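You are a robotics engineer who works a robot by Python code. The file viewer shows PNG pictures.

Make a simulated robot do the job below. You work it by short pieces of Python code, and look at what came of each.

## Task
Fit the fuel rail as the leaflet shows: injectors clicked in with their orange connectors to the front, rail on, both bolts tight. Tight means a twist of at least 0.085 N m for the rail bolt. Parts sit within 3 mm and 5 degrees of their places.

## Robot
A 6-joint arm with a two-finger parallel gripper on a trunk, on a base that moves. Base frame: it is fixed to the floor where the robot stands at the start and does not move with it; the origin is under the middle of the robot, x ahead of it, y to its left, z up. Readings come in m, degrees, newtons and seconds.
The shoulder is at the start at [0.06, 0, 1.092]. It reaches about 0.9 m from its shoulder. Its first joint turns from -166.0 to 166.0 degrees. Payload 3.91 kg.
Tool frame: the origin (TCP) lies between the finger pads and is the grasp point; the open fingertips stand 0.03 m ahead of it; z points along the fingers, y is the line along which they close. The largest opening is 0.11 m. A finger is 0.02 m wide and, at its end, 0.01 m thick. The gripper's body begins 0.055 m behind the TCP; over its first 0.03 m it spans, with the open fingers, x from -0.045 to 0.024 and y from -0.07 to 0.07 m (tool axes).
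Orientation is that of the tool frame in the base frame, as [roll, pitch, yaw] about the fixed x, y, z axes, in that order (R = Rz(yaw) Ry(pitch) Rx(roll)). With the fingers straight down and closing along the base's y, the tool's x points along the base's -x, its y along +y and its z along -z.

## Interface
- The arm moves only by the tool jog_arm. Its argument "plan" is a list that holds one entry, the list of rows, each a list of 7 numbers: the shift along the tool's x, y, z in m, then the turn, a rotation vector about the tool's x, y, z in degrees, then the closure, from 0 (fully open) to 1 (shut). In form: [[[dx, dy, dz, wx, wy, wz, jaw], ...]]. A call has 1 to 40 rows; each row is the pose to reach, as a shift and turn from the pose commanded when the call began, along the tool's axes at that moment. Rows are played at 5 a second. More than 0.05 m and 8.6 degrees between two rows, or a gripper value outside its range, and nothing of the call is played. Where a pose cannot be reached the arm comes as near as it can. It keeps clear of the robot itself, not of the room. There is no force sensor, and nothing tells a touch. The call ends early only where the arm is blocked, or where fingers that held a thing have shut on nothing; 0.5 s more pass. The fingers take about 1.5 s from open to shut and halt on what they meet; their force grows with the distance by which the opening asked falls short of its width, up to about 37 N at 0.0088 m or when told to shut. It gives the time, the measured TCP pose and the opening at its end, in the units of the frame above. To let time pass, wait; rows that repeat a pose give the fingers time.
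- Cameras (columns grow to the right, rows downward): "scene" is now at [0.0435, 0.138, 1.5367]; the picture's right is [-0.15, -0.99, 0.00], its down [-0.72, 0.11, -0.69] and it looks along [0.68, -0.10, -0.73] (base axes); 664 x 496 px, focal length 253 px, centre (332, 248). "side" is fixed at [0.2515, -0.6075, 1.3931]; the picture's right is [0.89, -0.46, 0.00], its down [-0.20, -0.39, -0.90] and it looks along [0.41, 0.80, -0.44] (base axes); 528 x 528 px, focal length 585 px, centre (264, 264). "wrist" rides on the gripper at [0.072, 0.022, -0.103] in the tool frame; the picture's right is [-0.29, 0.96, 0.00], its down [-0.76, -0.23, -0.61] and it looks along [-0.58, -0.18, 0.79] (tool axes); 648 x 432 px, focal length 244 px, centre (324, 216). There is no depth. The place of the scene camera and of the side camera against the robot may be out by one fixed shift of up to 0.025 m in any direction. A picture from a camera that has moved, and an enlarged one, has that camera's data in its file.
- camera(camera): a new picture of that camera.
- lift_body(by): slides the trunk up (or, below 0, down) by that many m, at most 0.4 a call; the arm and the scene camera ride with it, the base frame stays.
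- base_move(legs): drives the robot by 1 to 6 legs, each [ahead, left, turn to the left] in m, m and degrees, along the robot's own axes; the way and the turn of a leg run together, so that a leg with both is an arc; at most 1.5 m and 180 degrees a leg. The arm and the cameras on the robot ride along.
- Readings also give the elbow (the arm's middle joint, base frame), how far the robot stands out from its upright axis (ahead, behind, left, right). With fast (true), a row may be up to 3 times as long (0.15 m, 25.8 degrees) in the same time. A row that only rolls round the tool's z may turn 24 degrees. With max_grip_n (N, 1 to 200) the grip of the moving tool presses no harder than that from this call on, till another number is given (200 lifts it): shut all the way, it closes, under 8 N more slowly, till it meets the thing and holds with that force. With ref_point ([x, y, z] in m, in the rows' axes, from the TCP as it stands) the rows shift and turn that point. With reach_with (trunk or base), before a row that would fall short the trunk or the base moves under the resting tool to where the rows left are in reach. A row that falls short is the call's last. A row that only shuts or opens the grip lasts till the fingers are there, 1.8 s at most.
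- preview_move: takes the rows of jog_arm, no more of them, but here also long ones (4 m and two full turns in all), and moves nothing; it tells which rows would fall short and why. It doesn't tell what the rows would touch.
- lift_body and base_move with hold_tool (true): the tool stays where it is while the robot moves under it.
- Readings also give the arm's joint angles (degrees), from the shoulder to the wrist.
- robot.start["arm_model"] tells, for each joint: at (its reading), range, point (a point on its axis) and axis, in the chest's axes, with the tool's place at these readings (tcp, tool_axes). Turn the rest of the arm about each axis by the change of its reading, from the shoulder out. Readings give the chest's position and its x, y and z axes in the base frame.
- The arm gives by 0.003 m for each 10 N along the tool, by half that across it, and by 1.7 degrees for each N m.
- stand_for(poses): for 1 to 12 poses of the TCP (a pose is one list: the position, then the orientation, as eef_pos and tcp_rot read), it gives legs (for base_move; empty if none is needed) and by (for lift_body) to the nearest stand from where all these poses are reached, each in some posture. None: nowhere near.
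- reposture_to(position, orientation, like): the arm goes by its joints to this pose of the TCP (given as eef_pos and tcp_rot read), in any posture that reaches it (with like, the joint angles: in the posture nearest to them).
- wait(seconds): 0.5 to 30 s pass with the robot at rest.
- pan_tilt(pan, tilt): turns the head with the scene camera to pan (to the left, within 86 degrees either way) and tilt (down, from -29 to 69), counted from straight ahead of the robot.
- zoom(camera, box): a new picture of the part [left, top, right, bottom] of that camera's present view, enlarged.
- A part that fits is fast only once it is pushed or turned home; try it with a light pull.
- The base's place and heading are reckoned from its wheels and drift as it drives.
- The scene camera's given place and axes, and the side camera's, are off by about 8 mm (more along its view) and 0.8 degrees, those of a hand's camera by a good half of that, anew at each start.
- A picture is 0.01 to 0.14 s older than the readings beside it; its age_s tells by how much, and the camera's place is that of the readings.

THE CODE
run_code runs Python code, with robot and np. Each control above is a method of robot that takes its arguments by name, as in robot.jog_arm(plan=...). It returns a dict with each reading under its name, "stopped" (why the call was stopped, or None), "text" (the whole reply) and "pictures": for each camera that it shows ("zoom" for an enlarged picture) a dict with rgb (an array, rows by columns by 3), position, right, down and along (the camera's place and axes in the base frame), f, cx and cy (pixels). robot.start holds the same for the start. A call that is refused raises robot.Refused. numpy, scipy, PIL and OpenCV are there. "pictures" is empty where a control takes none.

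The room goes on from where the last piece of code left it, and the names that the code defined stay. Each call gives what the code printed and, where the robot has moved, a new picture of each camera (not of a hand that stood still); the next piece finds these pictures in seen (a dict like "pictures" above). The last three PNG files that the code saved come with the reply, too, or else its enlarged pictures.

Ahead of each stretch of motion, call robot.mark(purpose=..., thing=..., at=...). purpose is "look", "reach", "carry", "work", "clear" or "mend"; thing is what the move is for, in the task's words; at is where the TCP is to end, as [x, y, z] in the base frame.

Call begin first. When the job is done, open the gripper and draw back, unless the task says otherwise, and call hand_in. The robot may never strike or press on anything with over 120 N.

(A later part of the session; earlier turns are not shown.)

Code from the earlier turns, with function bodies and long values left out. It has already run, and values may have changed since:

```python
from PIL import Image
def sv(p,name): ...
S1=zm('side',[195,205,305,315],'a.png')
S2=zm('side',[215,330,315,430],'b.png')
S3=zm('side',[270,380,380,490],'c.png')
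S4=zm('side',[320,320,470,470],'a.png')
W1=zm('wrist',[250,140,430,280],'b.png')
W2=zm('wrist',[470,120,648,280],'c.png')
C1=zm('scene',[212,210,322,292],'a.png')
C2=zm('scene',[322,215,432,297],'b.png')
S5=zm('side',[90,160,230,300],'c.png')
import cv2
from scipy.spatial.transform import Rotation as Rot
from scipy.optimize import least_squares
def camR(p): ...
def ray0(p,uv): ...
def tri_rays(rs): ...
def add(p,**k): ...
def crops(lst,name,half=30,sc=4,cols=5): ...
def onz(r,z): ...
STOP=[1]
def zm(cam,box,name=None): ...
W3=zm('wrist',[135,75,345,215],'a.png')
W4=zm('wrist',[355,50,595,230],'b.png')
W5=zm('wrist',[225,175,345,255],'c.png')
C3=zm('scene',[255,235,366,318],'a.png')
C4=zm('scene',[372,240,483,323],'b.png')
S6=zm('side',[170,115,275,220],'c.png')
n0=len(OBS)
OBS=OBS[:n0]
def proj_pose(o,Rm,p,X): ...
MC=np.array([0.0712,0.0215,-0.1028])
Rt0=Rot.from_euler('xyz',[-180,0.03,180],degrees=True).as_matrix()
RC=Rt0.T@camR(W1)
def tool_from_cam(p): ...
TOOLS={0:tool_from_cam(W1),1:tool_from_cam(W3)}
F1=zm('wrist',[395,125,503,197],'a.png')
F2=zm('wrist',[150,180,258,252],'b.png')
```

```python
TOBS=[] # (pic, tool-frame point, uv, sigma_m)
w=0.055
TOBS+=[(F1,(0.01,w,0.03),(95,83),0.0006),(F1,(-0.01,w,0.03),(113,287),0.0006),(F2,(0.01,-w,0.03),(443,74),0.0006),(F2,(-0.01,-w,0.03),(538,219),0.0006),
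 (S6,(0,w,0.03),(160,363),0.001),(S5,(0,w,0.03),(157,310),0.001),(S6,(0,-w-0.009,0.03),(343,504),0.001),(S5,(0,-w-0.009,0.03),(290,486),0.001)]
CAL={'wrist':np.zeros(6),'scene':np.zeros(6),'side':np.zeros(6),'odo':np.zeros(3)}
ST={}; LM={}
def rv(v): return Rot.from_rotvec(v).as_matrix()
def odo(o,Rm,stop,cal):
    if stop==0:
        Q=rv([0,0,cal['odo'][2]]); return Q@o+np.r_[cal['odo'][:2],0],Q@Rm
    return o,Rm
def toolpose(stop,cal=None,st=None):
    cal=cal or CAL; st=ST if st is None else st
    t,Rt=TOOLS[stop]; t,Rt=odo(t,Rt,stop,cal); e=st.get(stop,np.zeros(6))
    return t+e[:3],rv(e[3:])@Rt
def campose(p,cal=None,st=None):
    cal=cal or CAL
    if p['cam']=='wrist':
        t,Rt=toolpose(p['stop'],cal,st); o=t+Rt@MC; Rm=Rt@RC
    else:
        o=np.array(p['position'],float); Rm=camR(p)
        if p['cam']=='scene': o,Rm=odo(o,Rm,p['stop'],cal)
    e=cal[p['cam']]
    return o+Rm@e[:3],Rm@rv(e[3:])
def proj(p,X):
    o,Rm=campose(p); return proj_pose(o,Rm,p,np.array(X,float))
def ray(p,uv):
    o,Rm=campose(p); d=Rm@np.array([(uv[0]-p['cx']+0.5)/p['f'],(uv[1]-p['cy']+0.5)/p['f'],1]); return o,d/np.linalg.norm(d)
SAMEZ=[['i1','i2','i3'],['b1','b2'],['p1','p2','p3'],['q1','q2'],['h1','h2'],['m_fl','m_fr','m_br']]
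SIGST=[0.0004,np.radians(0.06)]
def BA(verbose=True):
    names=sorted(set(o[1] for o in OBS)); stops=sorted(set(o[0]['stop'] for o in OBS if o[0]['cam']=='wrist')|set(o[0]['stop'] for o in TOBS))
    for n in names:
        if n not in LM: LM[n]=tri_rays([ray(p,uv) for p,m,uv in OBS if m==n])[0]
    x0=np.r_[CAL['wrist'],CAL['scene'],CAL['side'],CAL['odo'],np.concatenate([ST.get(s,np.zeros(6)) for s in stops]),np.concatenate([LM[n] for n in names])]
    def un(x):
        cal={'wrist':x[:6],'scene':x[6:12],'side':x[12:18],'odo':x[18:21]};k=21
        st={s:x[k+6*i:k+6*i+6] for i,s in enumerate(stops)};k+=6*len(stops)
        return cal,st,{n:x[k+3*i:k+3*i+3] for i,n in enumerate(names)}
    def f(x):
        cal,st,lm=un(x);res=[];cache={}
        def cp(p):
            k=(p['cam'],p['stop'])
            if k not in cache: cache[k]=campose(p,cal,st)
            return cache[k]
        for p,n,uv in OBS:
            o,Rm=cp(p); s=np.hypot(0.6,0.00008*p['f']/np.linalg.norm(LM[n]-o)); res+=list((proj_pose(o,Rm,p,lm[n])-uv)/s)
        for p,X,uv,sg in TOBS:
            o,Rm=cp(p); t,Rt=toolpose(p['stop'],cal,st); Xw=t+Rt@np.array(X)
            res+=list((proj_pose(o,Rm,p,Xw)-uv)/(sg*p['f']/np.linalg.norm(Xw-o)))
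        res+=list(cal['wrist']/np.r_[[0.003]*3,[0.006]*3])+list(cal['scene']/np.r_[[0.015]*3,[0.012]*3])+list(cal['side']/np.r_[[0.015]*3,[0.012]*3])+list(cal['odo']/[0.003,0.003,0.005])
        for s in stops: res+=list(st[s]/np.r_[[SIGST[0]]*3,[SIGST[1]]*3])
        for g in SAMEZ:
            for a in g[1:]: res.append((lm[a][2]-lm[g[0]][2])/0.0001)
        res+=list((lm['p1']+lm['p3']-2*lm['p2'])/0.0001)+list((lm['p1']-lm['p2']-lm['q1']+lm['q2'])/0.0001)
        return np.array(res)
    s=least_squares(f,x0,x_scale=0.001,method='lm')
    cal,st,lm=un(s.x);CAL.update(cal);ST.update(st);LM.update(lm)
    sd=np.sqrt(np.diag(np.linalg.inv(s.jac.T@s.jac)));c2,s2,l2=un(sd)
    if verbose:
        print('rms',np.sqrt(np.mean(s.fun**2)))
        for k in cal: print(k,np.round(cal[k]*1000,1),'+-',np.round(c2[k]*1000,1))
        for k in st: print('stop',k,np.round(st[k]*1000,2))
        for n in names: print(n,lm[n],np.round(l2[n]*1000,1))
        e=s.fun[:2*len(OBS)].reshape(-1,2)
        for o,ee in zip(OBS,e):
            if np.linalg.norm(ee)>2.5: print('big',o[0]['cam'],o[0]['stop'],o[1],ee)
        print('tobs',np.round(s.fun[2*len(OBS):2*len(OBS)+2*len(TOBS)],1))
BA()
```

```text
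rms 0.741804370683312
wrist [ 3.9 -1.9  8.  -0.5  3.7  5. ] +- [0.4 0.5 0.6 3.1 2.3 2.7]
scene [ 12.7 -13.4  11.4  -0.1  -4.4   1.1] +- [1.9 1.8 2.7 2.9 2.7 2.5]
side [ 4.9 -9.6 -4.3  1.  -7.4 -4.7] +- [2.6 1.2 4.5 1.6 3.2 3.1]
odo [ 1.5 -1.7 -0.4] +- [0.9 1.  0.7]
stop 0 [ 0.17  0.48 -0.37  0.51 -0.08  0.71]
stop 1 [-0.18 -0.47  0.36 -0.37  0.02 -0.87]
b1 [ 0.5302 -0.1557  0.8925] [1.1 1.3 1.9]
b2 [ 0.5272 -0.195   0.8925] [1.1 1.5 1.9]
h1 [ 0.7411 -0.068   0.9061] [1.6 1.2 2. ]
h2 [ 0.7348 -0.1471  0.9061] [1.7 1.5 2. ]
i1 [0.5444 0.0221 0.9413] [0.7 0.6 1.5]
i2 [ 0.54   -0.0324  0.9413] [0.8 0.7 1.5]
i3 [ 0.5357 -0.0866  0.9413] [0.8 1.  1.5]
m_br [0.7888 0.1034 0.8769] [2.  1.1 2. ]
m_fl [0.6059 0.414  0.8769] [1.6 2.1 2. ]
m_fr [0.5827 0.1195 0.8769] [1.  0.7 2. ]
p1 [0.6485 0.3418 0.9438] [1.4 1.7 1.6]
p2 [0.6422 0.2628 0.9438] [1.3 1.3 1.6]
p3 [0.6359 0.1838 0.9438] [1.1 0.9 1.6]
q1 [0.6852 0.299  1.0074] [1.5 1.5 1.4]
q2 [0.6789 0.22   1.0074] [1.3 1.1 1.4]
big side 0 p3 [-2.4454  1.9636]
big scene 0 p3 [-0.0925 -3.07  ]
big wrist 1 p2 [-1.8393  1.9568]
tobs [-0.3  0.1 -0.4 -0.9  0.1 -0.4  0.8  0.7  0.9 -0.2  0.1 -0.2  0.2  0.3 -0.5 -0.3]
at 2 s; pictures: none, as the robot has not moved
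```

```python
def zoomat(cam,X,size=None,name=None,mag=6):
    p=dict(seen[cam]); p['cam']=cam; p['stop']=STOP[0]
    if cam=='wrist': pass
    u,v=proj(p,X); H,Wd=np.asarray(p['rgb']).shape[:2]; w=Wd/mag;h=H/mag
    l=min(max(u-w/2,0),Wd-w); t=min(max(v-h/2,0),H-h)
    return zm(cam,[l,t,l+w,t+h],name)
def zat(p,uv,xy):
    o,d=ray(p,uv); s=np.dot(np.array(xy[:2])-o[:2],d[:2])/np.dot(d[:2],d[:2]); X=o+s*d
    return X[2],np.linalg.norm(X[:2]-xy[:2])
for nm,uv in [('ring L',(282,315)),('ring R',(339,315)),('stem L',(283,350)),('stemR',(338,350)),('body top L',(267,380)),('body R',(353,380)),('body bot L',(267,472))]:
    print(nm,zat(S2,uv,LM['i3']))
for nm,uv in [('port L',(231,346)),('port R',(317,346)),('port bot',(231,402))]: print(nm,zat(S1,uv,LM['p3']))
def ortho(p,c,z,half=0.03,n=480,yaw=0,g=0.65):
    # view from above: up = +x, left = +y
    Q=rv([0,0,np.radians(yaw)])
    pts=[np.r_[c[:2],z]+Q@np.array([a,b,0])*half for a,b in((1,1),(1,-1),(-1,-1),(-1,1))]
    src=np.float32([proj(p,X) for X in pts]);dst=np.float32([[0,0],[n,0],[n,n],[0,n]])
    t=cv2.warpPerspective(np.asarray(p['rgb']).astype(np.uint8),cv2.getPerspectiveTransform(src,dst),(n,n),flags=cv2.INTER_CUBIC)
    t=(255*(t/255.)**g).astype(np.uint8)
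    cv2.drawMarker(t,(n//2,n//2),(0,255,0),0,10,1);return t
WI=[zoomat('wrist',LM[n]-[0,0,0.025]) for n in('i1','i2','i3')]
CI=zoomat('scene',LM['i2'])
sv(WI[0],'a.png');sv(WI[2],'b.png')
Image.fromarray(np.vstack([np.hstack([ortho(p,LM[n],0.918,0.035,400) for p,n in zip(WI,('i1','i2','i3'))]),np.hstack([ortho(S2,LM[n],0.918,0.035,400) for n in('i1','i2','i3')])])).save('c.png')
```

```text
ring L (np.float64(0.9330870330159018), np.float64(0.006746901310364444))
ring R (np.float64(0.9333380367096533), np.float64(0.006897154292478979))
stem L (np.float64(0.92255886531774), np.float64(0.00646008370039476))
stemR (np.float64(0.9228109890059302), np.float64(0.006788231691335852))
body top L (np.float64(0.913445393913809), np.float64(0.010295505030803698))
body R (np.float64(0.9138461489286611), np.float64(0.010530800290418028))
body bot L (np.float64(0.8848161718984449), np.float64(0.010232430956851274))
port L (np.float64(0.9441620381110324), np.float64(0.014619190932250756))
port R (np.float64(0.9438472526200862), np.float64(0.015736762479017313))
port bot (np.float64(0.9216532100341548), np.float64(0.014952044277303187))
at 2 s; pictures: a.png, b.png, c.png
```

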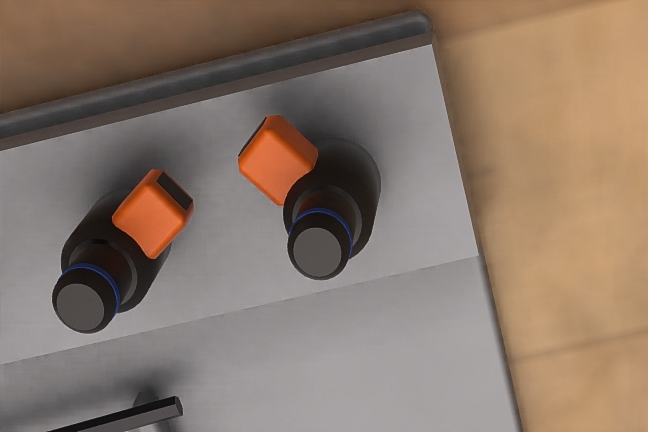

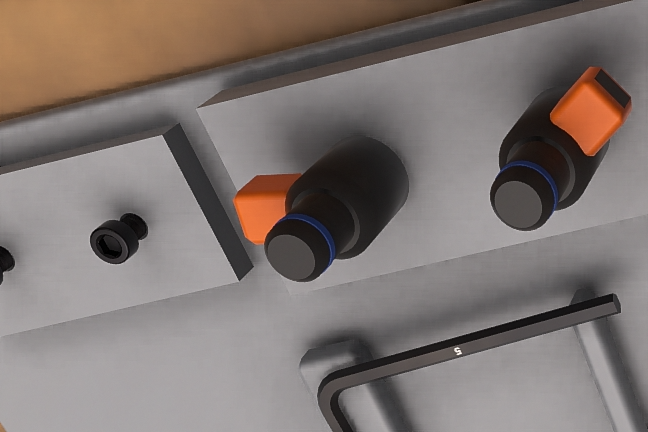

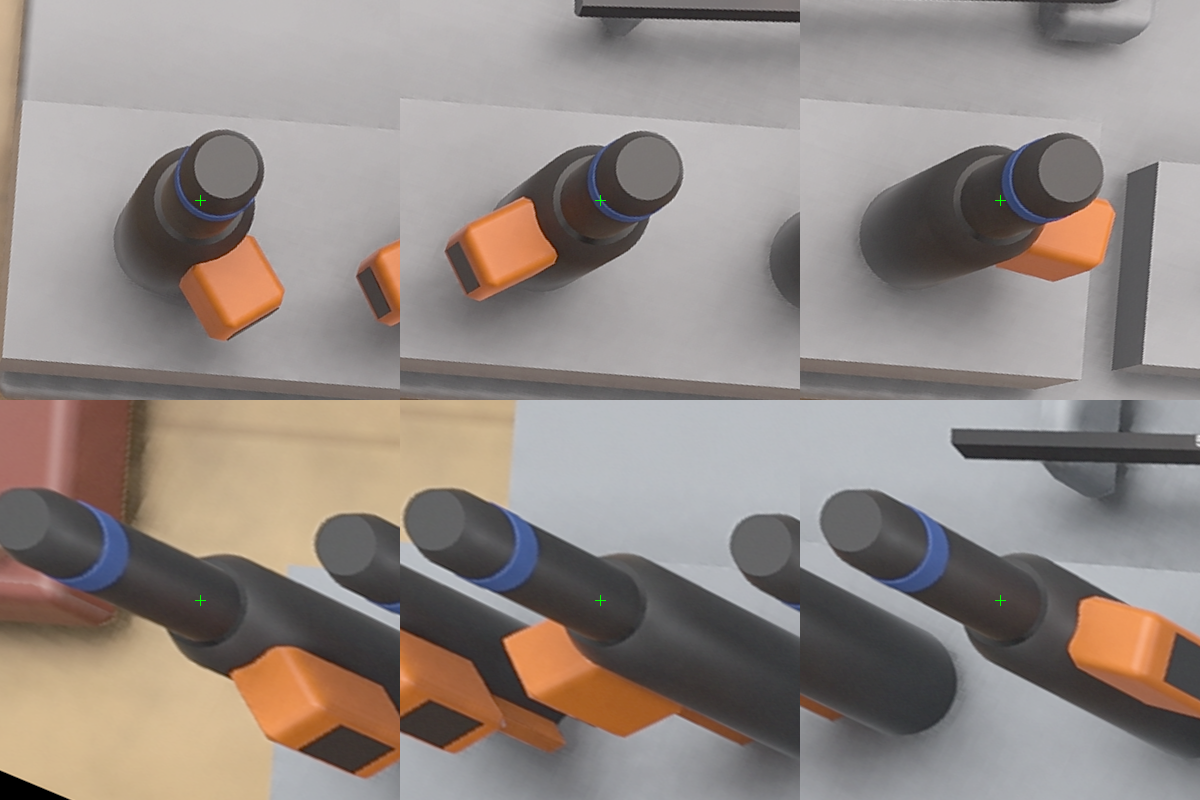

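```python
RD=np.diag([-1.,1,-1])
def Rpsi(psi): return rv([0,0,np.radians(psi)])@RD
def psi_of(Rt):
    M=Rt@RD.T; return np.degrees(np.arctan2(M[1,0]-M[0,1],M[0,0]+M[1,1]))
JAW=[0.0]; LOG=[]
def jw(opening): return float(np.clip(1-opening/0.11,0,1))
def newstop(r=None):
    global seen
    STOP[0]+=1
    pics={}
    for c in ('wrist','scene','side'):
        p=robot.camera(camera=c)['pictures'][c]; p['cam']=c;p['stop']=STOP[0]; pics[c]=p
    NOW.clear();NOW.update(pics)
    TOOLS[STOP[0]]=tool_from_cam(pics['wrist'])
    t,Rt=TOOLS[STOP[0]]
    if r is not None:
        LOG.append((STOP[0],{k:v for k,v in r.items() if k!='pictures'}))
        print('stop',STOP[0],'t',r['t'],'eef',r['eef_pos'],r['tcp_rot'],'w',r['width'],'q',r['joint angles'],'trunk',r['trunk travel left (down, up)'],'stopped',r['stopped'])
    print('   cam-tcp',t,'psi %.2f'%psi_of(Rt),'zaxis',Rt[:,2])
NOW={}
def zoomat(cam,X,name=None,mag=6):
    p=NOW[cam]
    u,v=proj(p,X); H,Wd=np.asarray(p['rgb']).shape[:2]; w=Wd/mag;h=H/mag
    l=min(max(u-w/2,0),Wd-w); t=min(max(v-h/2,0),H-h)
    return zm(cam,[l,t,l+w,t+h],name)
def cur(): return TOOLS[STOP[0]]
def path_rows(wps,t0=None,R0=None,jaw=None,v=0.04,wmax=8.0,acc=0.012,blend=0.04,jawspan=(0,0.7),level=True,psispan=(0,1),vend=None):
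    """wps: list of positions; last item may be (pos,psi). rounded corners, eased speed"""
    if t0 is None: t0,R0=cur()
    psi0=psi_of(R0); psi1=wps[-1][3] if len(wps[-1])>3 else psi0
    P=[np.array(t0)]+[np.array(w[:3],float) for w in wps]
    pts=[P[0]]
    for i in range(1,len(P)-1):
        a=P[i]-P[i-1];b=P[i+1]-P[i];la=np.linalg.norm(a);lb=np.linalg.norm(b)
        bl=blend[i-1] if np.ndim(blend) else blend
        A=P[i]-a/la*min(bl,la*(0.5 if i>1 else 1));B=P[i]+b/lb*min(bl,lb*(0.5 if i<len(P)-2 else 1))
        for s in np.linspace(0,1,12): pts.append((1-s)**2*A+2*s*(1-s)*P[i]+s*s*B)
    pts.append(P[-1]);pts=np.array(pts)
    sl=np.r_[0,np.cumsum(np.linalg.norm(np.diff(pts,axis=0),axis=1))];L=max(sl[-1],1e-6)
    dpsi=psi1-psi0
    vv=min(v,L*(psispan[1]-psispan[0])*wmax/max(abs(dpsi),1e-6))
    ss=np.linspace(0,L,2001);sm=(ss[1:]+ss[:-1])/2
    sp=np.minimum(vv,np.minimum(np.sqrt(2*acc*sm),np.sqrt(2*acc*(L-sm))))
    T=np.r_[0,np.cumsum(np.diff(ss)/sp)];n=max(int(np.ceil(T[-1])),1)
    rows=[];j0=JAW[0];j1=j0 if jaw is None else jaw
    tilt=Rot.from_matrix(R0@Rpsi(psi0).T).as_rotvec()
    for k in range(1,n+1):
        s=np.interp(T[-1]*k/n,T,ss);u=s/L
        X=np.array([np.interp(s,sl,pts[:,i]) for i in range(3)])
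        up=np.clip((u-psispan[0])/(psispan[1]-psispan[0]),0,1)
        Rk=rv(tilt*((1-up) if level else 1))@Rpsi(psi0+dpsi*up)
        uj=np.clip((u-jawspan[0])/(jawspan[1]-jawspan[0]),0,1)
        rows.append([float(a) for a in np.r_[R0.T@(X-t0),np.degrees(Rot.from_matrix(R0.T@Rk).as_rotvec()),j0+(j1-j0)*uj]])
    return rows
def play(rows,**k):
    r=robot.jog_arm(plan=[rows],**k); JAW[0]=rows[-1][6]; newstop(r)
    if r['stopped']: print(r['text'])
    return r
g=LM['i1'].copy();g[2]=0.924
robot.mark(purpose='reach',thing='injector 1',at=[float(a) for a in g])
rows=path_rows([[g[0],g[1],1.03],[g[0],g[1],0.988,30]],jaw=jw(0.042))
print(np.round(rows,3))
r=play(rows);print(r['text'])
```

```text
[[ -0.001  -0.002   0.006   0.     -0.     -1.021   0.03 ]
 [ -0.002  -0.007   0.024   0.001  -0.     -3.935   0.116]
 [ -0.005  -0.015   0.052   0.002  -0.001  -8.745   0.257]
 [ -0.009  -0.026   0.09    0.004  -0.001 -15.004   0.442]
 [ -0.013  -0.036   0.128   0.006  -0.001 -21.263   0.618]
 [ -0.014  -0.04    0.157   0.008  -0.    -26.072   0.618]
 [ -0.014  -0.04    0.176   0.008  -0.    -28.987   0.618]
 [ -0.014  -0.041   0.182   0.009  -0.    -30.008   0.618]]
stop 2 t 3.7 eef [0.5441, 0.0217, 0.9894] [-180.0, 0.1, -150.3] w 0.0422 q [18.3, 24.9, 0.0, 105.3, -0.1, 49.7, -48.0] trunk [-0.532, 0.058] stopped None
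   cam-tcp [0.545  0.0216 0.9895] psi 29.66 zaxis [ 0.0016 -0.0003 -1.    ]
t: 3.7
eef_pos: [0.5441, 0.0217, 0.9894]
tcp_rot: [-180.0, 0.1, -150.3]
width: 0.0422
joint angles: [18.3, 24.9, 0.0, 105.3, -0.1, 49.7, -48.0]
elbow: [0.3194, 0.1014, 1.4335]
joints allow a turn about the tool's z of: [220.0, -120.0]
trunk travel left (down, up): [-0.532, 0.058]
robot x, y, heading: [0.1411, 0.137, 0.2]
stands out: [0.46, 0.296, 0.296, 0.296]
chest position: [0.1392, 0.1364, 1.0905]
chest axes: [[1.0, -0.0004, -0.0005], [0.0004, 1.0, -0.0002], [0.0005, 0.0002, 1.0]]
head pan, tilt: [-8.4, 46.7]
at 4 s; pictures: scene, wrist, side
```

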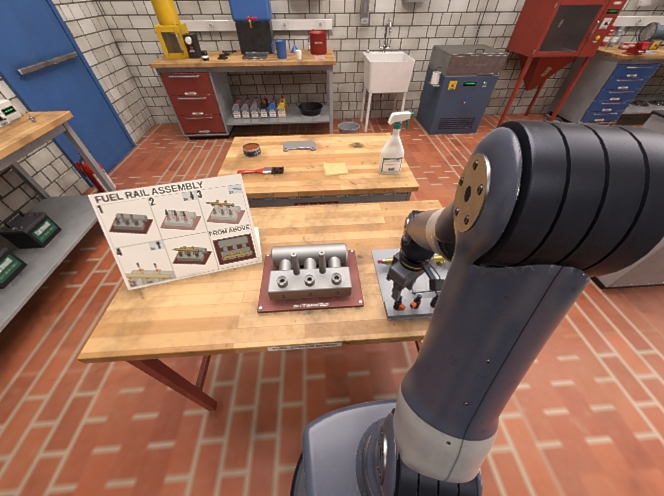

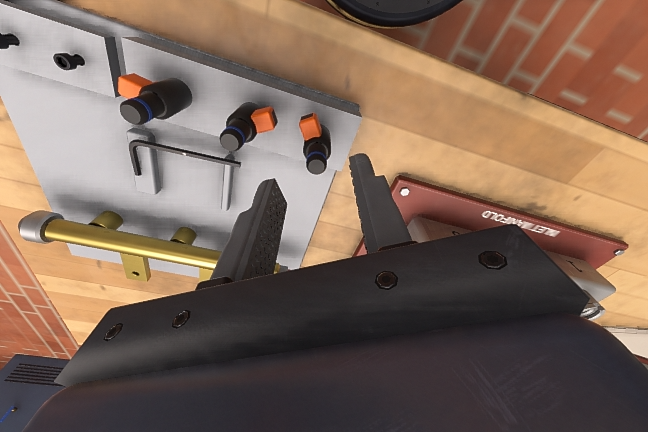

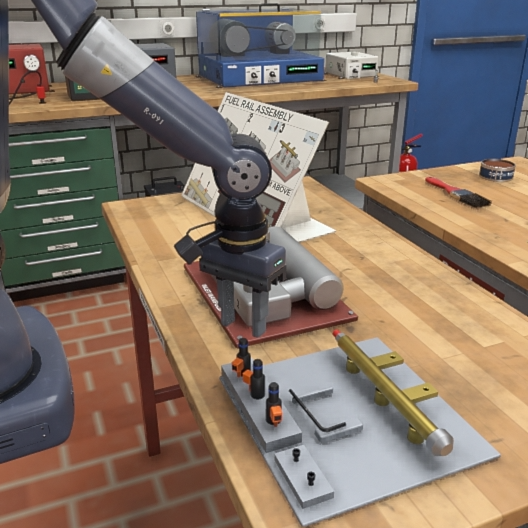

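```python
from scipy.ndimage import map_coordinates,gaussian_filter
from scipy.optimize import minimize
def projN(p,Xs):
    o,Rm=campose(p);c=(np.asarray(Xs)-o)@Rm
    return np.stack([p['cx']-0.5+p['f']*c[...,0]/c[...,2],p['cy']-0.5+p['f']*c[...,1]/c[...,2]],-1)
def circfit(p,c,r0,search=0.003,dr=0.0004,sign=0,arc=None):
    im=gaussian_filter(np.sqrt(np.asarray(p['rgb']).astype(float).mean(2)),0.8)
    o,_=campose(p);d=max(1.2*np.linalg.norm(c-o)/p['f'],0.0001)
    th=np.linspace(0,2*np.pi,72,endpoint=False) if arc is None else np.radians(np.linspace(arc[0],arc[1],60))
    U=np.stack([np.cos(th),np.sin(th),0*th],-1)
    def sc(x):
        C=c+np.array([x[0],x[1],0])*1e-3;r=r0+np.clip(x[2]*1e-3,-dr,dr)
        a=projN(p,C+U*(r-d));b=projN(p,C+U*(r+d))
        g=map_coordinates(im,a.T[::-1],order=1,mode='nearest')-map_coordinates(im,b.T[::-1],order=1,mode='nearest')
        g=np.abs(g) if sign==0 else np.maximum(g*sign,0)
        return -np.mean(np.sqrt(g+0.02))
    S=np.arange(-search,search+1e-9,max(d,0.0002))*1e3
    best=min(((sc((a,b,e)),a,b,e) for a in S for b in S for e in (-dr*600,0,dr*600)))
    x0=np.array(best[1:]);s=minimize(sc,x0,method='Nelder-Mead',options={'initial_simplex':np.vstack([x0,x0+0.1*np.eye(3)]),'xatol':0.005,'fatol':1e-5})
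    return c+np.array([s.x[0],s.x[1],0])*1e-3,r0+np.clip(s.x[2]*1e-3,-dr,dr)
RAD={'i':(0.0048,1),'b':(0.0047,0),'h':(0.0042,-1),'q':(0.0088,0),'p':(0.0148,0),'m':(0.0042,1)}
def look(names,cam='wrist',name='a.png',search=0.003,cols=4):
    out={};tiles=[]
    for n in names:
        r0,sg=RAD[n[0]]
        p=zoomat(cam,LM[n]);C,r=circfit(p,LM[n],r0,search,sign=sg);out[n]=(p,n,proj(p,C))
        half=max(r0*1.8,0.009);t=ortho(p,C,C[2],half,280)
        for a in np.linspace(0,2*np.pi,24,endpoint=False): cv2.circle(t,(int(round(140+np.cos(a)*r/half*140)),int(round(140+np.sin(a)*r/half*140))),1,(255,0,0),-1)
        cv2.putText(t,n,(3,14),0,0.5,(255,0,255),1);tiles.append(t)
        print(n,'d mm',np.round((C-LM[n])[:2]*1000,2),'r %.2f'%(r*1000))
    while len(tiles)%cols and len(tiles)>cols: tiles.append(tiles[0]*0)
    Image.fromarray(np.vstack([np.hstack(tiles[i:i+cols]) for i in range(0,len(tiles),cols)])).save(name)
    return out
L2=look(['i1','i2','i3','b1','h2','m_fr','m_fl'])
F3=zm('wrist',[262,135,382,215]);Image.fromarray((255*(np.asarray(F3['rgb'])/255.)**0.55).astype(np.uint8)).save('b.png')
S7=zm('side',[200,295,288,383],'c.png')
```

```text
i1 d mm [-0.07 -0.98] r 5.13
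i2 d mm [-0.13 -0.6 ] r 5.12
i3 d mm [-0.28 -0.36] r 5.10
b1 d mm [-0.01 -0.31] r 4.65
h2 d mm [-0.8  -0.71] r 4.19
m_fr d mm [ 0.74 -0.9 ] r 3.98
m_fl d mm [ 1.64 -1.86] r 3.80
at 4 s; pictures: a.png, b.png, c.png
```

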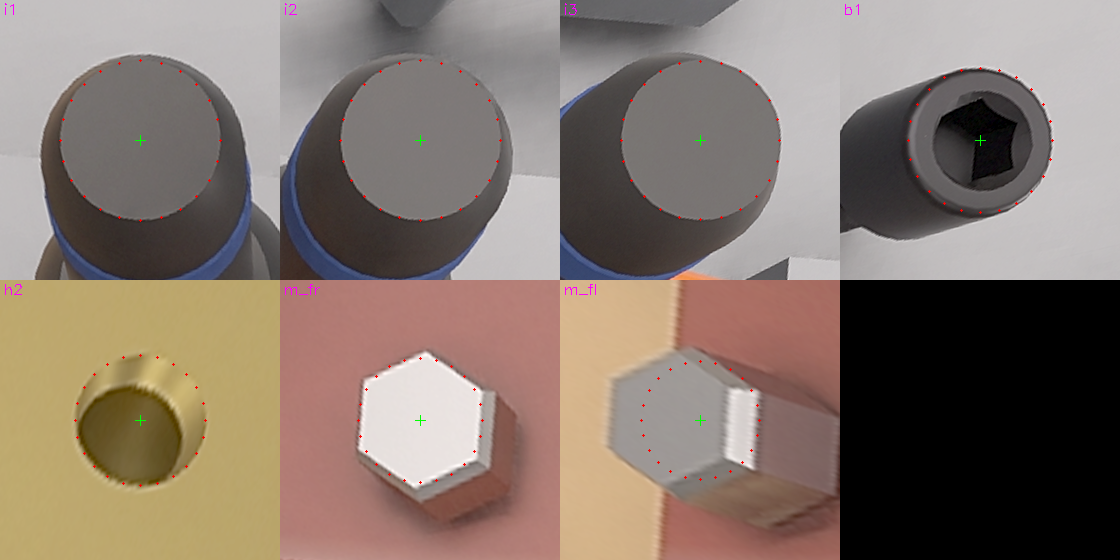

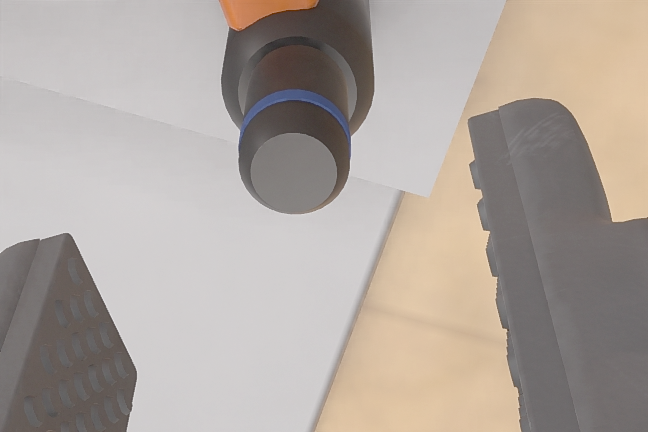

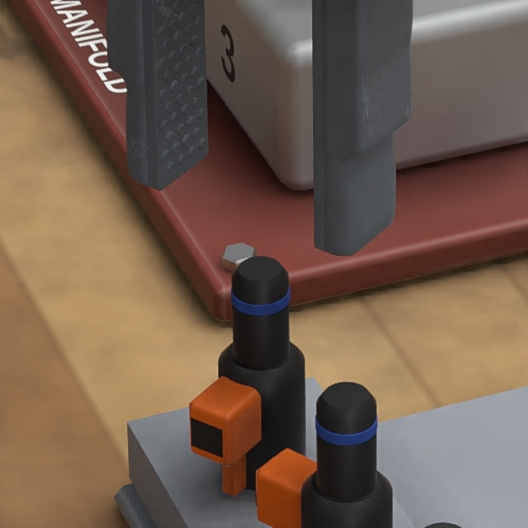

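```python
for n in ['i1','i2','i3','b1','h2','m_fr']: OBS.append(L2[n])
for p,n in zip(WI,('i1','i2','i3')):
    C,r_=circfit(p,LM[n],0.005,0.002,sign=1);OBS.append((p,n,proj(p,C)))
RAD['i']=(0.0051,1)
def setT(b):
    w=0.0549+b;w2=0.0211+b
    TOBS[:]=[(F1,(0.01,w,0.03),(95,83),0.0005),(F1,(-0.01,w,0.03),(113,287),0.0005),(F2,(0.01,-w,0.03),(443,74),0.0005),(F2,(-0.01,-w,0.03),(538,219),0.0005),
     (S6,(0,w,0.03),(160,363),0.001),(S5,(0,w,0.03),(157,310),0.001),(S6,(0,-w-0.008,0.03),(343,504),0.001),(S5,(0,-w-0.008,0.03),(290,486),0.001),
     (F3,(0.01,w2,0.03),(467,118),0.0004),(F3,(0.01,-w2,0.03),(69,231),0.0004),(F3,(-0.01,-w2,0.03),(138,372),0.0004),
     (S7,(0.01,w2,0.03),(160,191),0.0005),(S7,(-0.01,w2,0.03),(208,157),0.0005),(S7,(0.01,-w2,0.03),(314,249),0.0005)]
setT(0.0007);BA()
p=zoomat('wrist',LM['i1']+[-0.012,-0.007,-0.03])
Image.fromarray(ortho(p,LM['i1'],0.912,0.03,700,yaw=30)).save('a.png')
```

```text
rms 0.7405833320016337
wrist [ 4.2 -1.6  7.   0.   3.   4.4] +- [0.3 0.3 0.4 1.9 2.  2.3]
scene [ 11.8 -13.1   9.4   0.7  -3.5   1.1] +- [1.5 1.5 1.5 2.1 2.3 2.1]
side [ 4.6 -9.2 -6.8  1.4 -6.9 -5.1] +- [2.2 1.1 2.1 1.3 2.8 2. ]
odo [ 0.9 -2.  -0.5] +- [0.6 0.7 0.7]
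stop 0 [ 0.23  0.25 -0.27  0.62 -0.55  0.24]
stop 1 [-0.14 -0.77  0.42 -0.18 -0.38 -1.36]
stop 2 [-0.1   0.54 -0.16 -0.67  0.65  0.93]
b1 [ 0.5301 -0.1567  0.8923] [0.7 0.6 0.7]
b2 [ 0.5269 -0.1961  0.8923] [0.8 0.7 0.7]
h1 [ 0.7415 -0.0687  0.9059] [0.8 0.7 0.8]
h2 [ 0.7351 -0.148   0.9059] [0.9 0.8 0.8]
i1 [0.5443 0.0218 0.941 ] [0.4 0.3 0.6]
i2 [ 0.5399 -0.0328  0.941 ] [0.4 0.4 0.6]
i3 [ 0.5355 -0.0873  0.941 ] [0.5 0.4 0.6]
m_br [0.7896 0.1032 0.8765] [1.1 0.9 0.8]
m_fl [0.6062 0.4148 0.8765] [1.2 1.1 0.8]
m_fr [0.583  0.1195 0.8765] [0.6 0.5 0.7]
p1 [0.6488 0.3424 0.9435] [1.  0.9 0.7]
p2 [0.6425 0.2632 0.9435] [0.8 0.8 0.7]
p3 [0.6362 0.184  0.9435] [0.7 0.6 0.6]
q1 [0.6857 0.2996 1.0073] [1.  0.9 0.6]
q2 [0.6794 0.2203 1.0073] [0.8 0.7 0.6]
big side 0 p3 [-2.445   2.0068]
big scene 0 p3 [-0.157  -3.0266]
big wrist 1 p2 [-1.8123  2.0289]
tobs [-0.1 -0.1 -0.2 -1.5 -0.4 -0.6  0.2  0.6  1.1 -0.1  0.1 -0.4  0.2  0.2 -0.6 -0.5 -0.5 -0.5  0.4 -0.8  0.7  0.7  0.1  0.6  1.1 -1.2 -0.3 -0.1]
at 4 s; pictures: a.png
```

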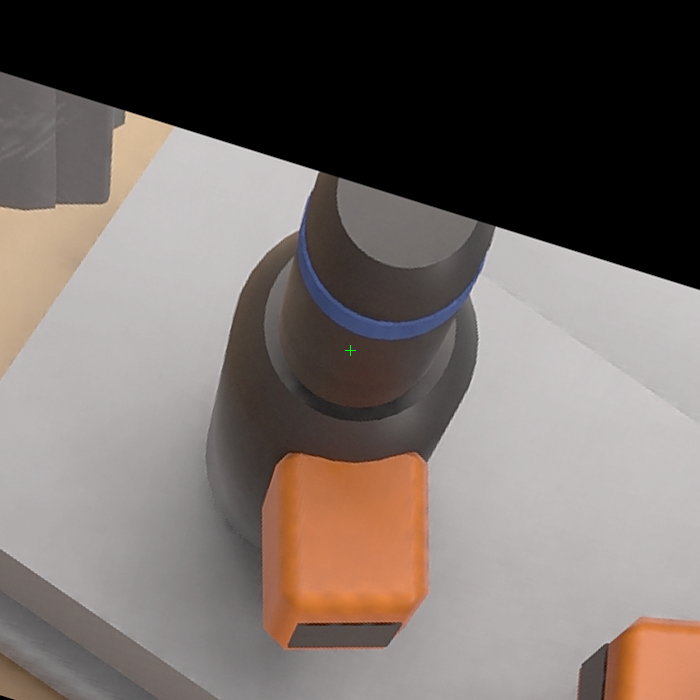

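```python
def cur(): return toolpose(STOP[0])
g=LM['i1'].copy();g[2]=0.924
rows=path_rows([[*g,30.4]],acc=0.008)
rows.append(rows[-1][:6]+[1.0])
r=play(rows)
G1=zoomat('wrist',g-[0,0,0.005],'a.png',mag=2.5)
zoomat('side',g-[0,0,0.015],'b.png');
```

```text
stop 3 t 6.4 eef [0.5435, 0.0214, 0.9242] [-179.9, -0.2, -149.3] w 0.0199 q [18.5, 33.6, 0.0, 107.8, -0.2, 38.7, -49.1] trunk [-0.532, 0.058] stopped None
   cam-tcp [0.5434 0.0203 0.9242] psi 30.74 zaxis [-0.0024 -0.0015 -1.    ]
at 6 s; pictures: scene, wrist, side, a.png, b.png
```

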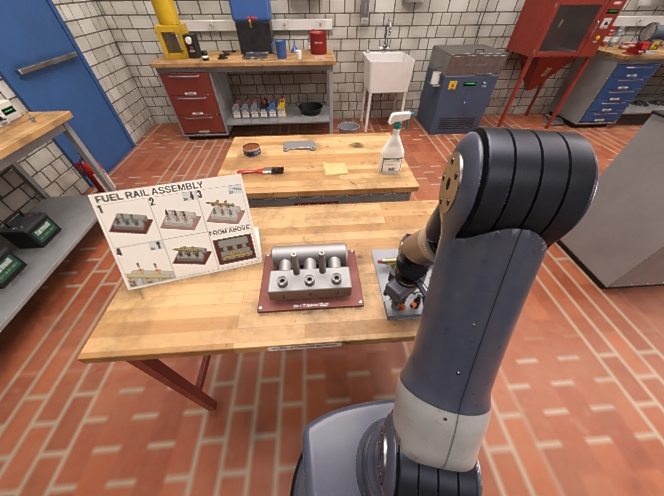

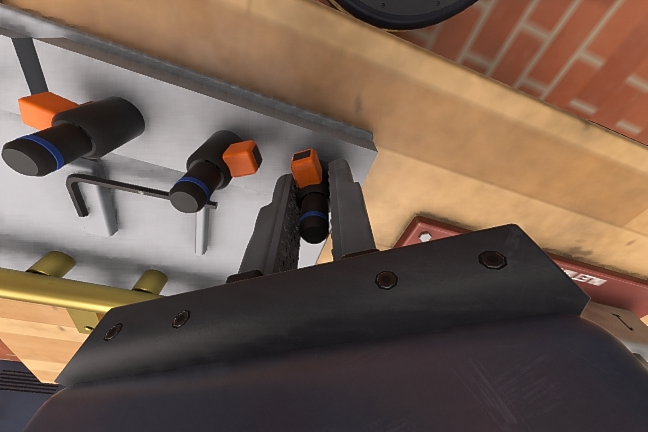

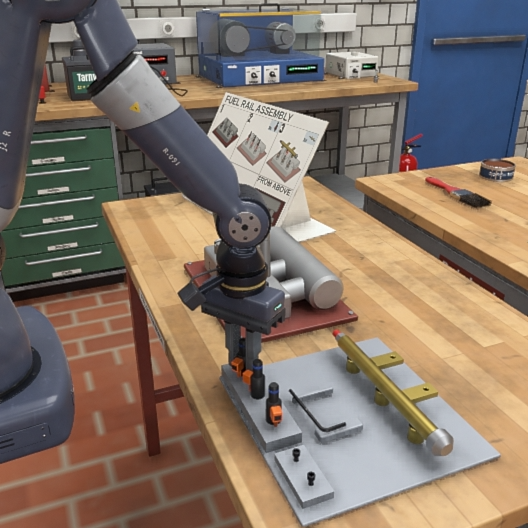

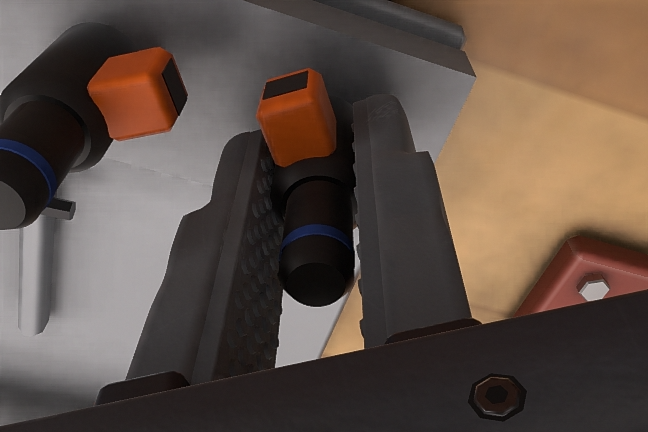

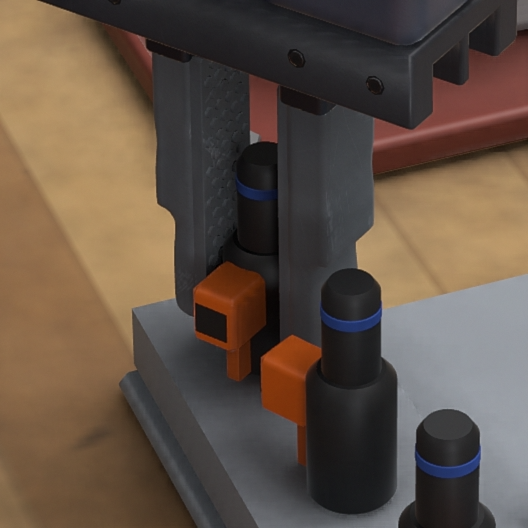

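```python
L3=look(['i2','i3','m_fr'],name='c.png')
GI=zoomat('wrist',LM['i1'])
robot.mark(purpose='carry',thing='injector 1',at=[0.6488,0.3424,0.979])
t,Rt=cur();P=LM['p1']
rows=path_rows([[t[0],t[1],0.955],[t[0],t[1],1.03],[P[0],P[1],1.035],[P[0],P[1],1.017,-4.55]],blend=[0.001,0.05,0.03],psispan=(0.12,0.9),acc=0.008)
r=play(rows)
H1=zoomat('wrist',P+[0,0,0.012],'a.png',mag=3)
H2=zoomat('side',P+[0,0,0.035],'b.png');
```

```text
i2 d mm [-1.14 -0.2 ] r 5.09
i3 d mm [-1.1   0.47] r 5.01
m_fr d mm [-0.93 -1.25] r 3.98
stop 4 t 10.5 eef [0.6494, 0.3429, 1.017] [179.9, 0.1, 175.2] w 0.0199 q [-24.5, 38.6, 0.0, 77.0, 0.1, 64.4, 29.2] trunk [-0.532, 0.058] stopped None
   cam-tcp [0.6503 0.3426 1.0166] psi -4.84 zaxis [ 0.0007  0.0009 -1.    ]
at 11 s; pictures: scene, wrist, side, c.png, a.png, b.png
```

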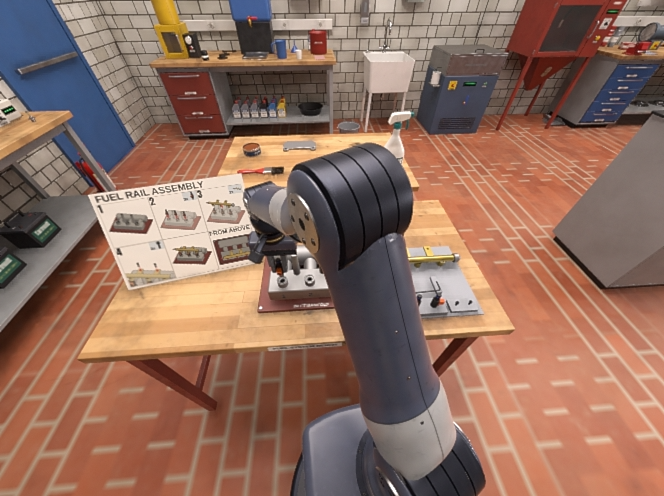

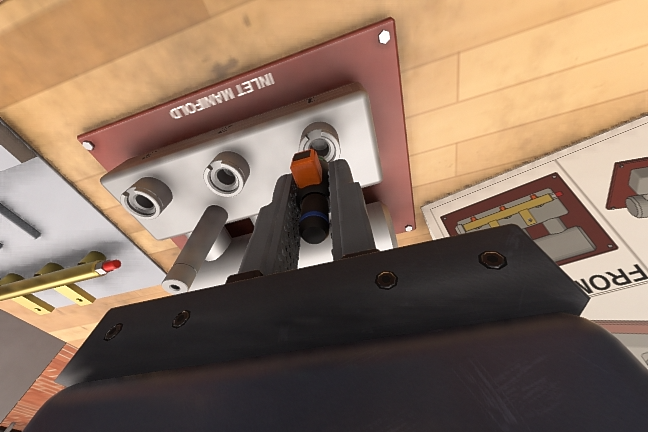

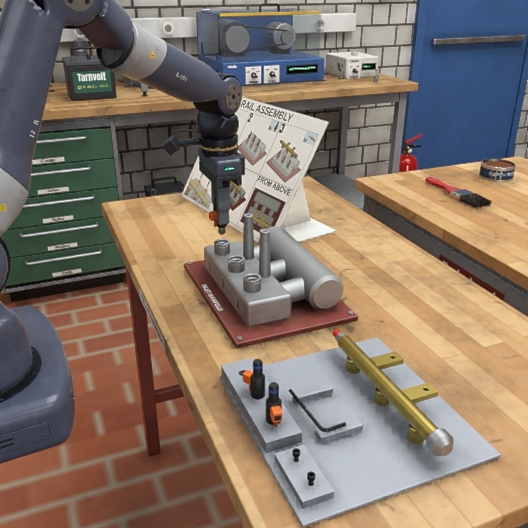

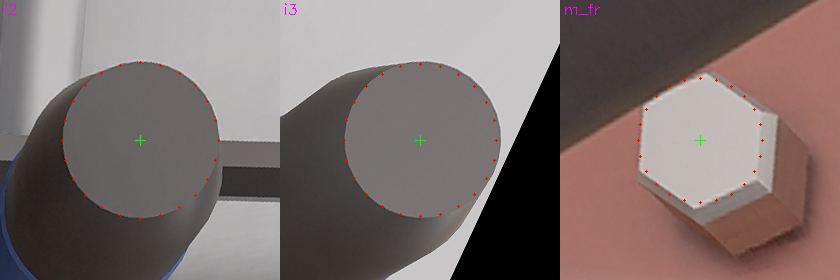

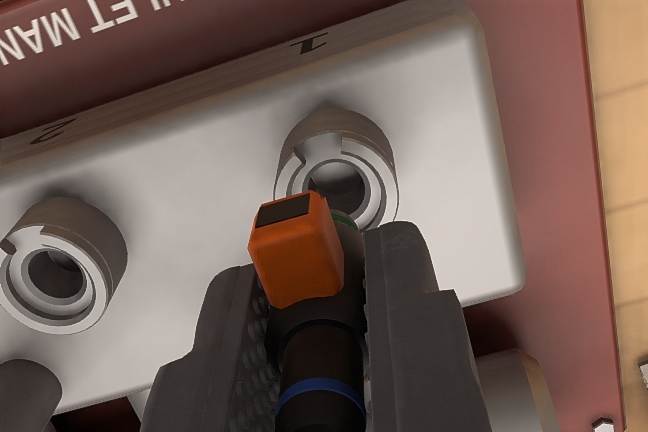

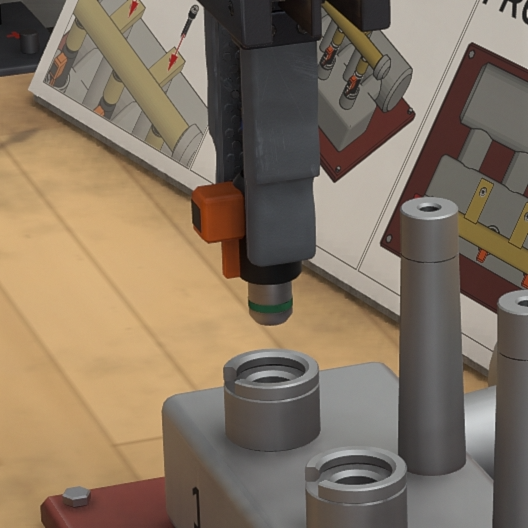

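```python
for n in ['i2','i3','m_fr']: OBS.append(L3[n])
L4=look(['p1','p2','p3','q2','m_fl','m_fr','h1','h2'],search=0.002)
GI2=zoomat('wrist',cur()[0]+[0,0,0.017])
def br(p,g=0.5): return (255*(np.asarray(p['rgb'])/255.)**g).astype(np.uint8)
Image.fromarray(np.hstack([br(GI2),br(L4['p1'][0],0.8)])).save('b.png')
H3=zoomat('scene',P+[0,0,0.02],'c.png')
```

```text
p1 d mm [1.81 1.83] r 14.83
p2 d mm [1.79 2.03] r 14.82
p3 d mm [1.58 1.96] r 14.97
q2 d mm [0.88 2.67] r 8.40
m_fl d mm [1.82 1.41] r 3.98
m_fr d mm [1.12 1.55] r 4.02
h1 d mm [0.95 1.39] r 4.16
h2 d mm [1.29 1.57] r 3.80
at 11 s; pictures: a.png, b.png, c.png
```

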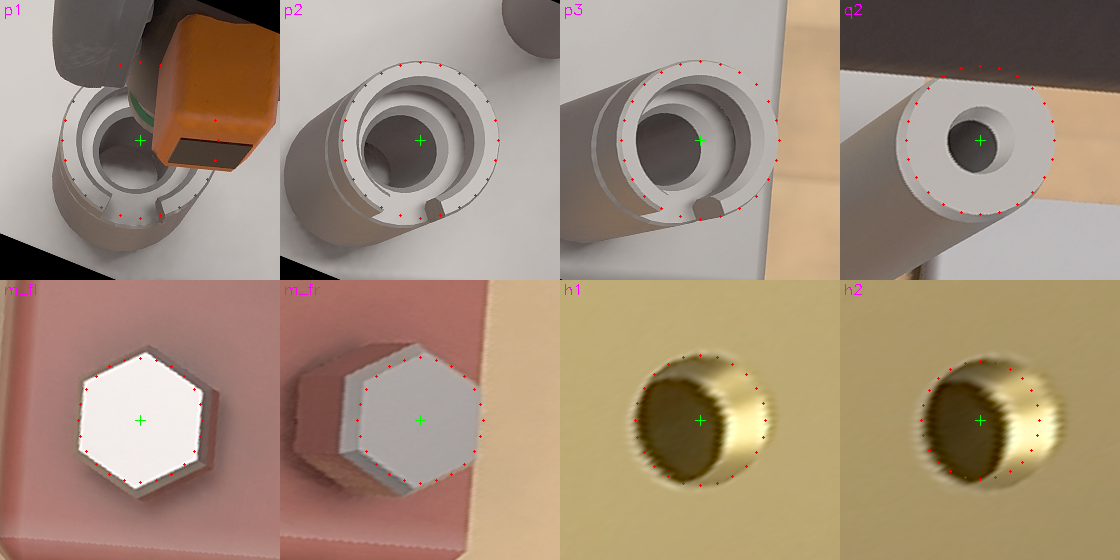

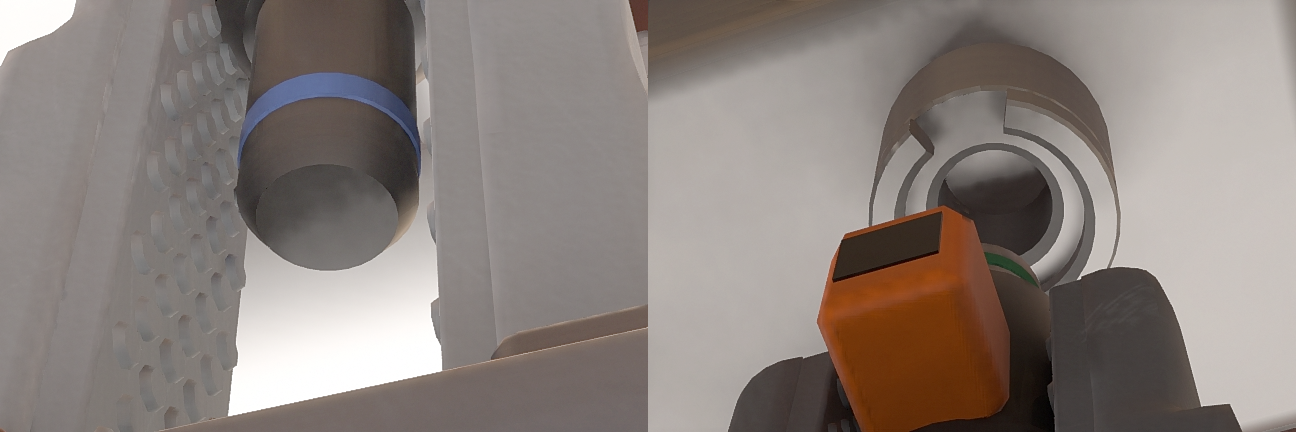

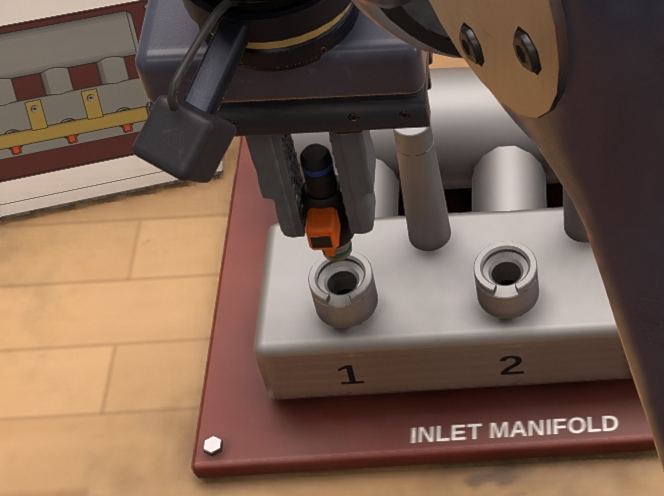

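```python
for n in ['p1','p2','p3','q2','m_fl','m_fr','h1']: OBS.append(L4[n])
RAD['q']=(0.0084,0)
# refit ports in fixed cameras
for i,(p,n,uv) in enumerate(OBS):
    if n[0]=='p' and p['stop']<2:
        c=onz(ray(p,uv),LM[n][2]);C,r_=circfit(p,c,0.0149,0.0006,dr=0.0003);uv2=proj(p,C);print(p['cam'],p['stop'],n,np.round(uv2-uv,1));OBS[i]=(p,n,uv2)
SIGST[:]=[0.0006,np.radians(0.1)]
BA()
t,Rt=cur();print(t,psi_of(Rt),Rt[:,2])
C,r_=circfit(GI2,t+[0,0,0.017],0.0051,0.002,sign=0);print('inj top in tool',Rt.T@(C-t),r_,'vs port',(C-LM['p1'])*1000)
print('side nozzle',zat(H2,(270.5,302),LM['p1']),proj(H2,np.r_[LM['p1'][:2],0.966]),proj(H2,t+Rt@[0,0,0.051]),zat(H2,(270.5,318),LM['p1']))
```

```text
side 0 p1 [-1.1  2. ]
side 0 p2 [-0.3  1.7]
side 0 p3 [0.2 0.9]
scene 0 p1 [-0.4 -0.2]
scene 0 p2 [-1.2  0.2]
scene 0 p3 [-0.1 -1.3]
wrist 0 p1 [-0.6 -0.7]
wrist 0 p2 [-0.5  2.3]
wrist 1 p1 [-1.7 -0.2]
wrist 1 p2 [-0.6 -1.6]
scene 1 p1 [-0.1  0.5]
scene 1 p2 [-0.4 -0. ]
scene 1 p3 [ 0.1 -1.2]
rms 0.7021347515599188
wrist [ 4.2 -1.4  6.6  0.9  2.7  6.4] +- [0.3 0.3 0.4 1.9 1.4 1.6]
scene [ 10.  -14.    7.1   0.   -1.9   3.3] +- [1.2 1.5 1.1 2.1 1.6 1.4]
side [  3.1  -8.3 -10.    2.1  -4.4  -2.7] +- [1.6 1.1 1.6 1.2 1.8 1.9]
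odo [-0.1 -2.5 -0.3] +- [0.4 0.5 0.7]
stop 0 [ 0.45  0.26 -0.4   0.47 -0.72  0.  ]
stop 1 [-0.09 -0.98  0.84  0.4  -0.61 -2.38]
stop 2 [-0.15  0.44 -0.71 -0.7   0.8   0.28]
stop 3 [ 0.22  0.57  0.06 -0.27 -0.   -0.28]
stop 4 [-0.44 -0.27  0.18  0.44  0.07  1.21]
b1 [ 0.5295 -0.1575  0.8912] [0.6 0.5 0.5]
b2 [ 0.5262 -0.1969  0.8912] [0.7 0.6 0.6]
h1 [ 0.7423 -0.0697  0.9047] [0.6 0.6 0.7]
h2 [ 0.7355 -0.1493  0.9046] [0.7 0.6 0.7]
i1 [0.5444 0.0217 0.9401] [0.4 0.3 0.5]
i2 [ 0.5398 -0.0331  0.9401] [0.4 0.4 0.5]
i3 [ 0.5352 -0.0878  0.9401] [0.5 0.4 0.5]
m_br [0.7907 0.103  0.8756] [0.9 0.6 0.6]
m_fl [0.6075 0.4166 0.8756] [0.7 0.6 0.5]
m_fr [0.5833 0.1198 0.8756] [0.4 0.4 0.5]
p1 [0.6506 0.3439 0.9423] [0.6 0.5 0.5]
p2 [0.644  0.2642 0.9423] [0.5 0.4 0.5]
p3 [0.6375 0.1844 0.9424] [0.4 0.4 0.5]
q1 [0.6874 0.3007 1.0065] [0.6 0.5 0.5]
q2 [0.6808 0.221  1.0065] [0.5 0.4 0.5]
big side 0 p3 [-1.8518  2.0053]
big wrist 1 p2 [-1.5509  4.6306]
tobs [-0.7 -0.2 -0.7 -1.7 -0.  -0.3  0.5  0.7  0.8 -0.3  0.   0.   0.  -0.1 -0.4 -0.5 -0.8 -0.5  0.5 -0.6  0.9  0.8 -0.   0.5  0.8 -1.2 -0.5 -0.4]
[0.6499 0.3423 1.0168] -4.766577160819195 [ 0.0007  0.0013 -1.    ]
inj top in tool [-0.0002 -0.     -0.017 ] 0.005204260055565141 vs port [-0.5637 -1.6543 91.4974]
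side nozzle (np.float64(0.9656326022134041), np.float64(0.0009326852888385988)) [267.5378 301.0269] [267.445  303.6184] (np.float64(0.9600817665736681), np.float64(0.0007592724276156535))
at 11 s; pictures: none, as the robot has not moved
```

```python
OBS[:]=[o for o in OBS if not(o[0]['cam']=='wrist' and o[0]['stop']==1 and o[1]=='p2')]
C,r_=circfit(F1,LM['p2'],0.0149,0.001,dr=0.0002);OBS.append((F1,'p2',proj(F1,C)));BA(False)
def overlay(p,circles=(),box=None,sc=3,g=0.6,lines=()):
    im=br(p,g);H,Wd=im.shape[:2];box=box or [0,0,Wd,H]
    t=cv2.resize(im[box[1]:box[3],box[0]:box[2]],None,fx=sc,fy=sc,interpolation=cv2.INTER_CUBIC)
    th=np.linspace(0,2*np.pi,48,endpoint=False);U=np.stack([np.cos(th),np.sin(th),0*th],-1)
    for c in circles:
        col=c[2] if len(c)>2 else (255,0,0)
        for u in projN(p,np.array(c[0])+U*c[1]):
            q=((u-box[:2]+0.5)*sc-0.5);cv2.circle(t,(int(round(q[0])),int(round(q[1]))),1,col,-1)
    for a,b in lines:
        q=np.round((projN(p,np.array([a,b]))-box[:2]+0.5)*sc-0.5).astype(int);cv2.line(t,tuple(map(int,q[0])),tuple(map(int,q[1])),(0,255,255),1)
    return t
t,Rt=cur();print(t,LM['p1'])
cs=[(t+Rt@[0,0,0.040],0.0105),(t+Rt@[0,0,0.051],0.007),(LM['p1'],0.0149,(0,0,255))]
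Image.fromarray(overlay(H2,cs,[180,220,360,420],4,lines=[(t+Rt@[0.01,-0.018,0.03],t+Rt@[-0.01,-0.018,0.03])])).save('a.png')
Image.fromarray(overlay(L4['p1'][0],cs,[200,60,500,360],3)).save('b.png')
Image.fromarray(overlay(H3,cs+[(t+Rt@[0,0,-0.017],0.0051)],[270,130,400,330],4)).save('c.png')
```

```text
[0.6499 0.3423 1.0169] [0.6506 0.3439 0.9423]
at 11 s; pictures: a.png, b.png, c.png
```

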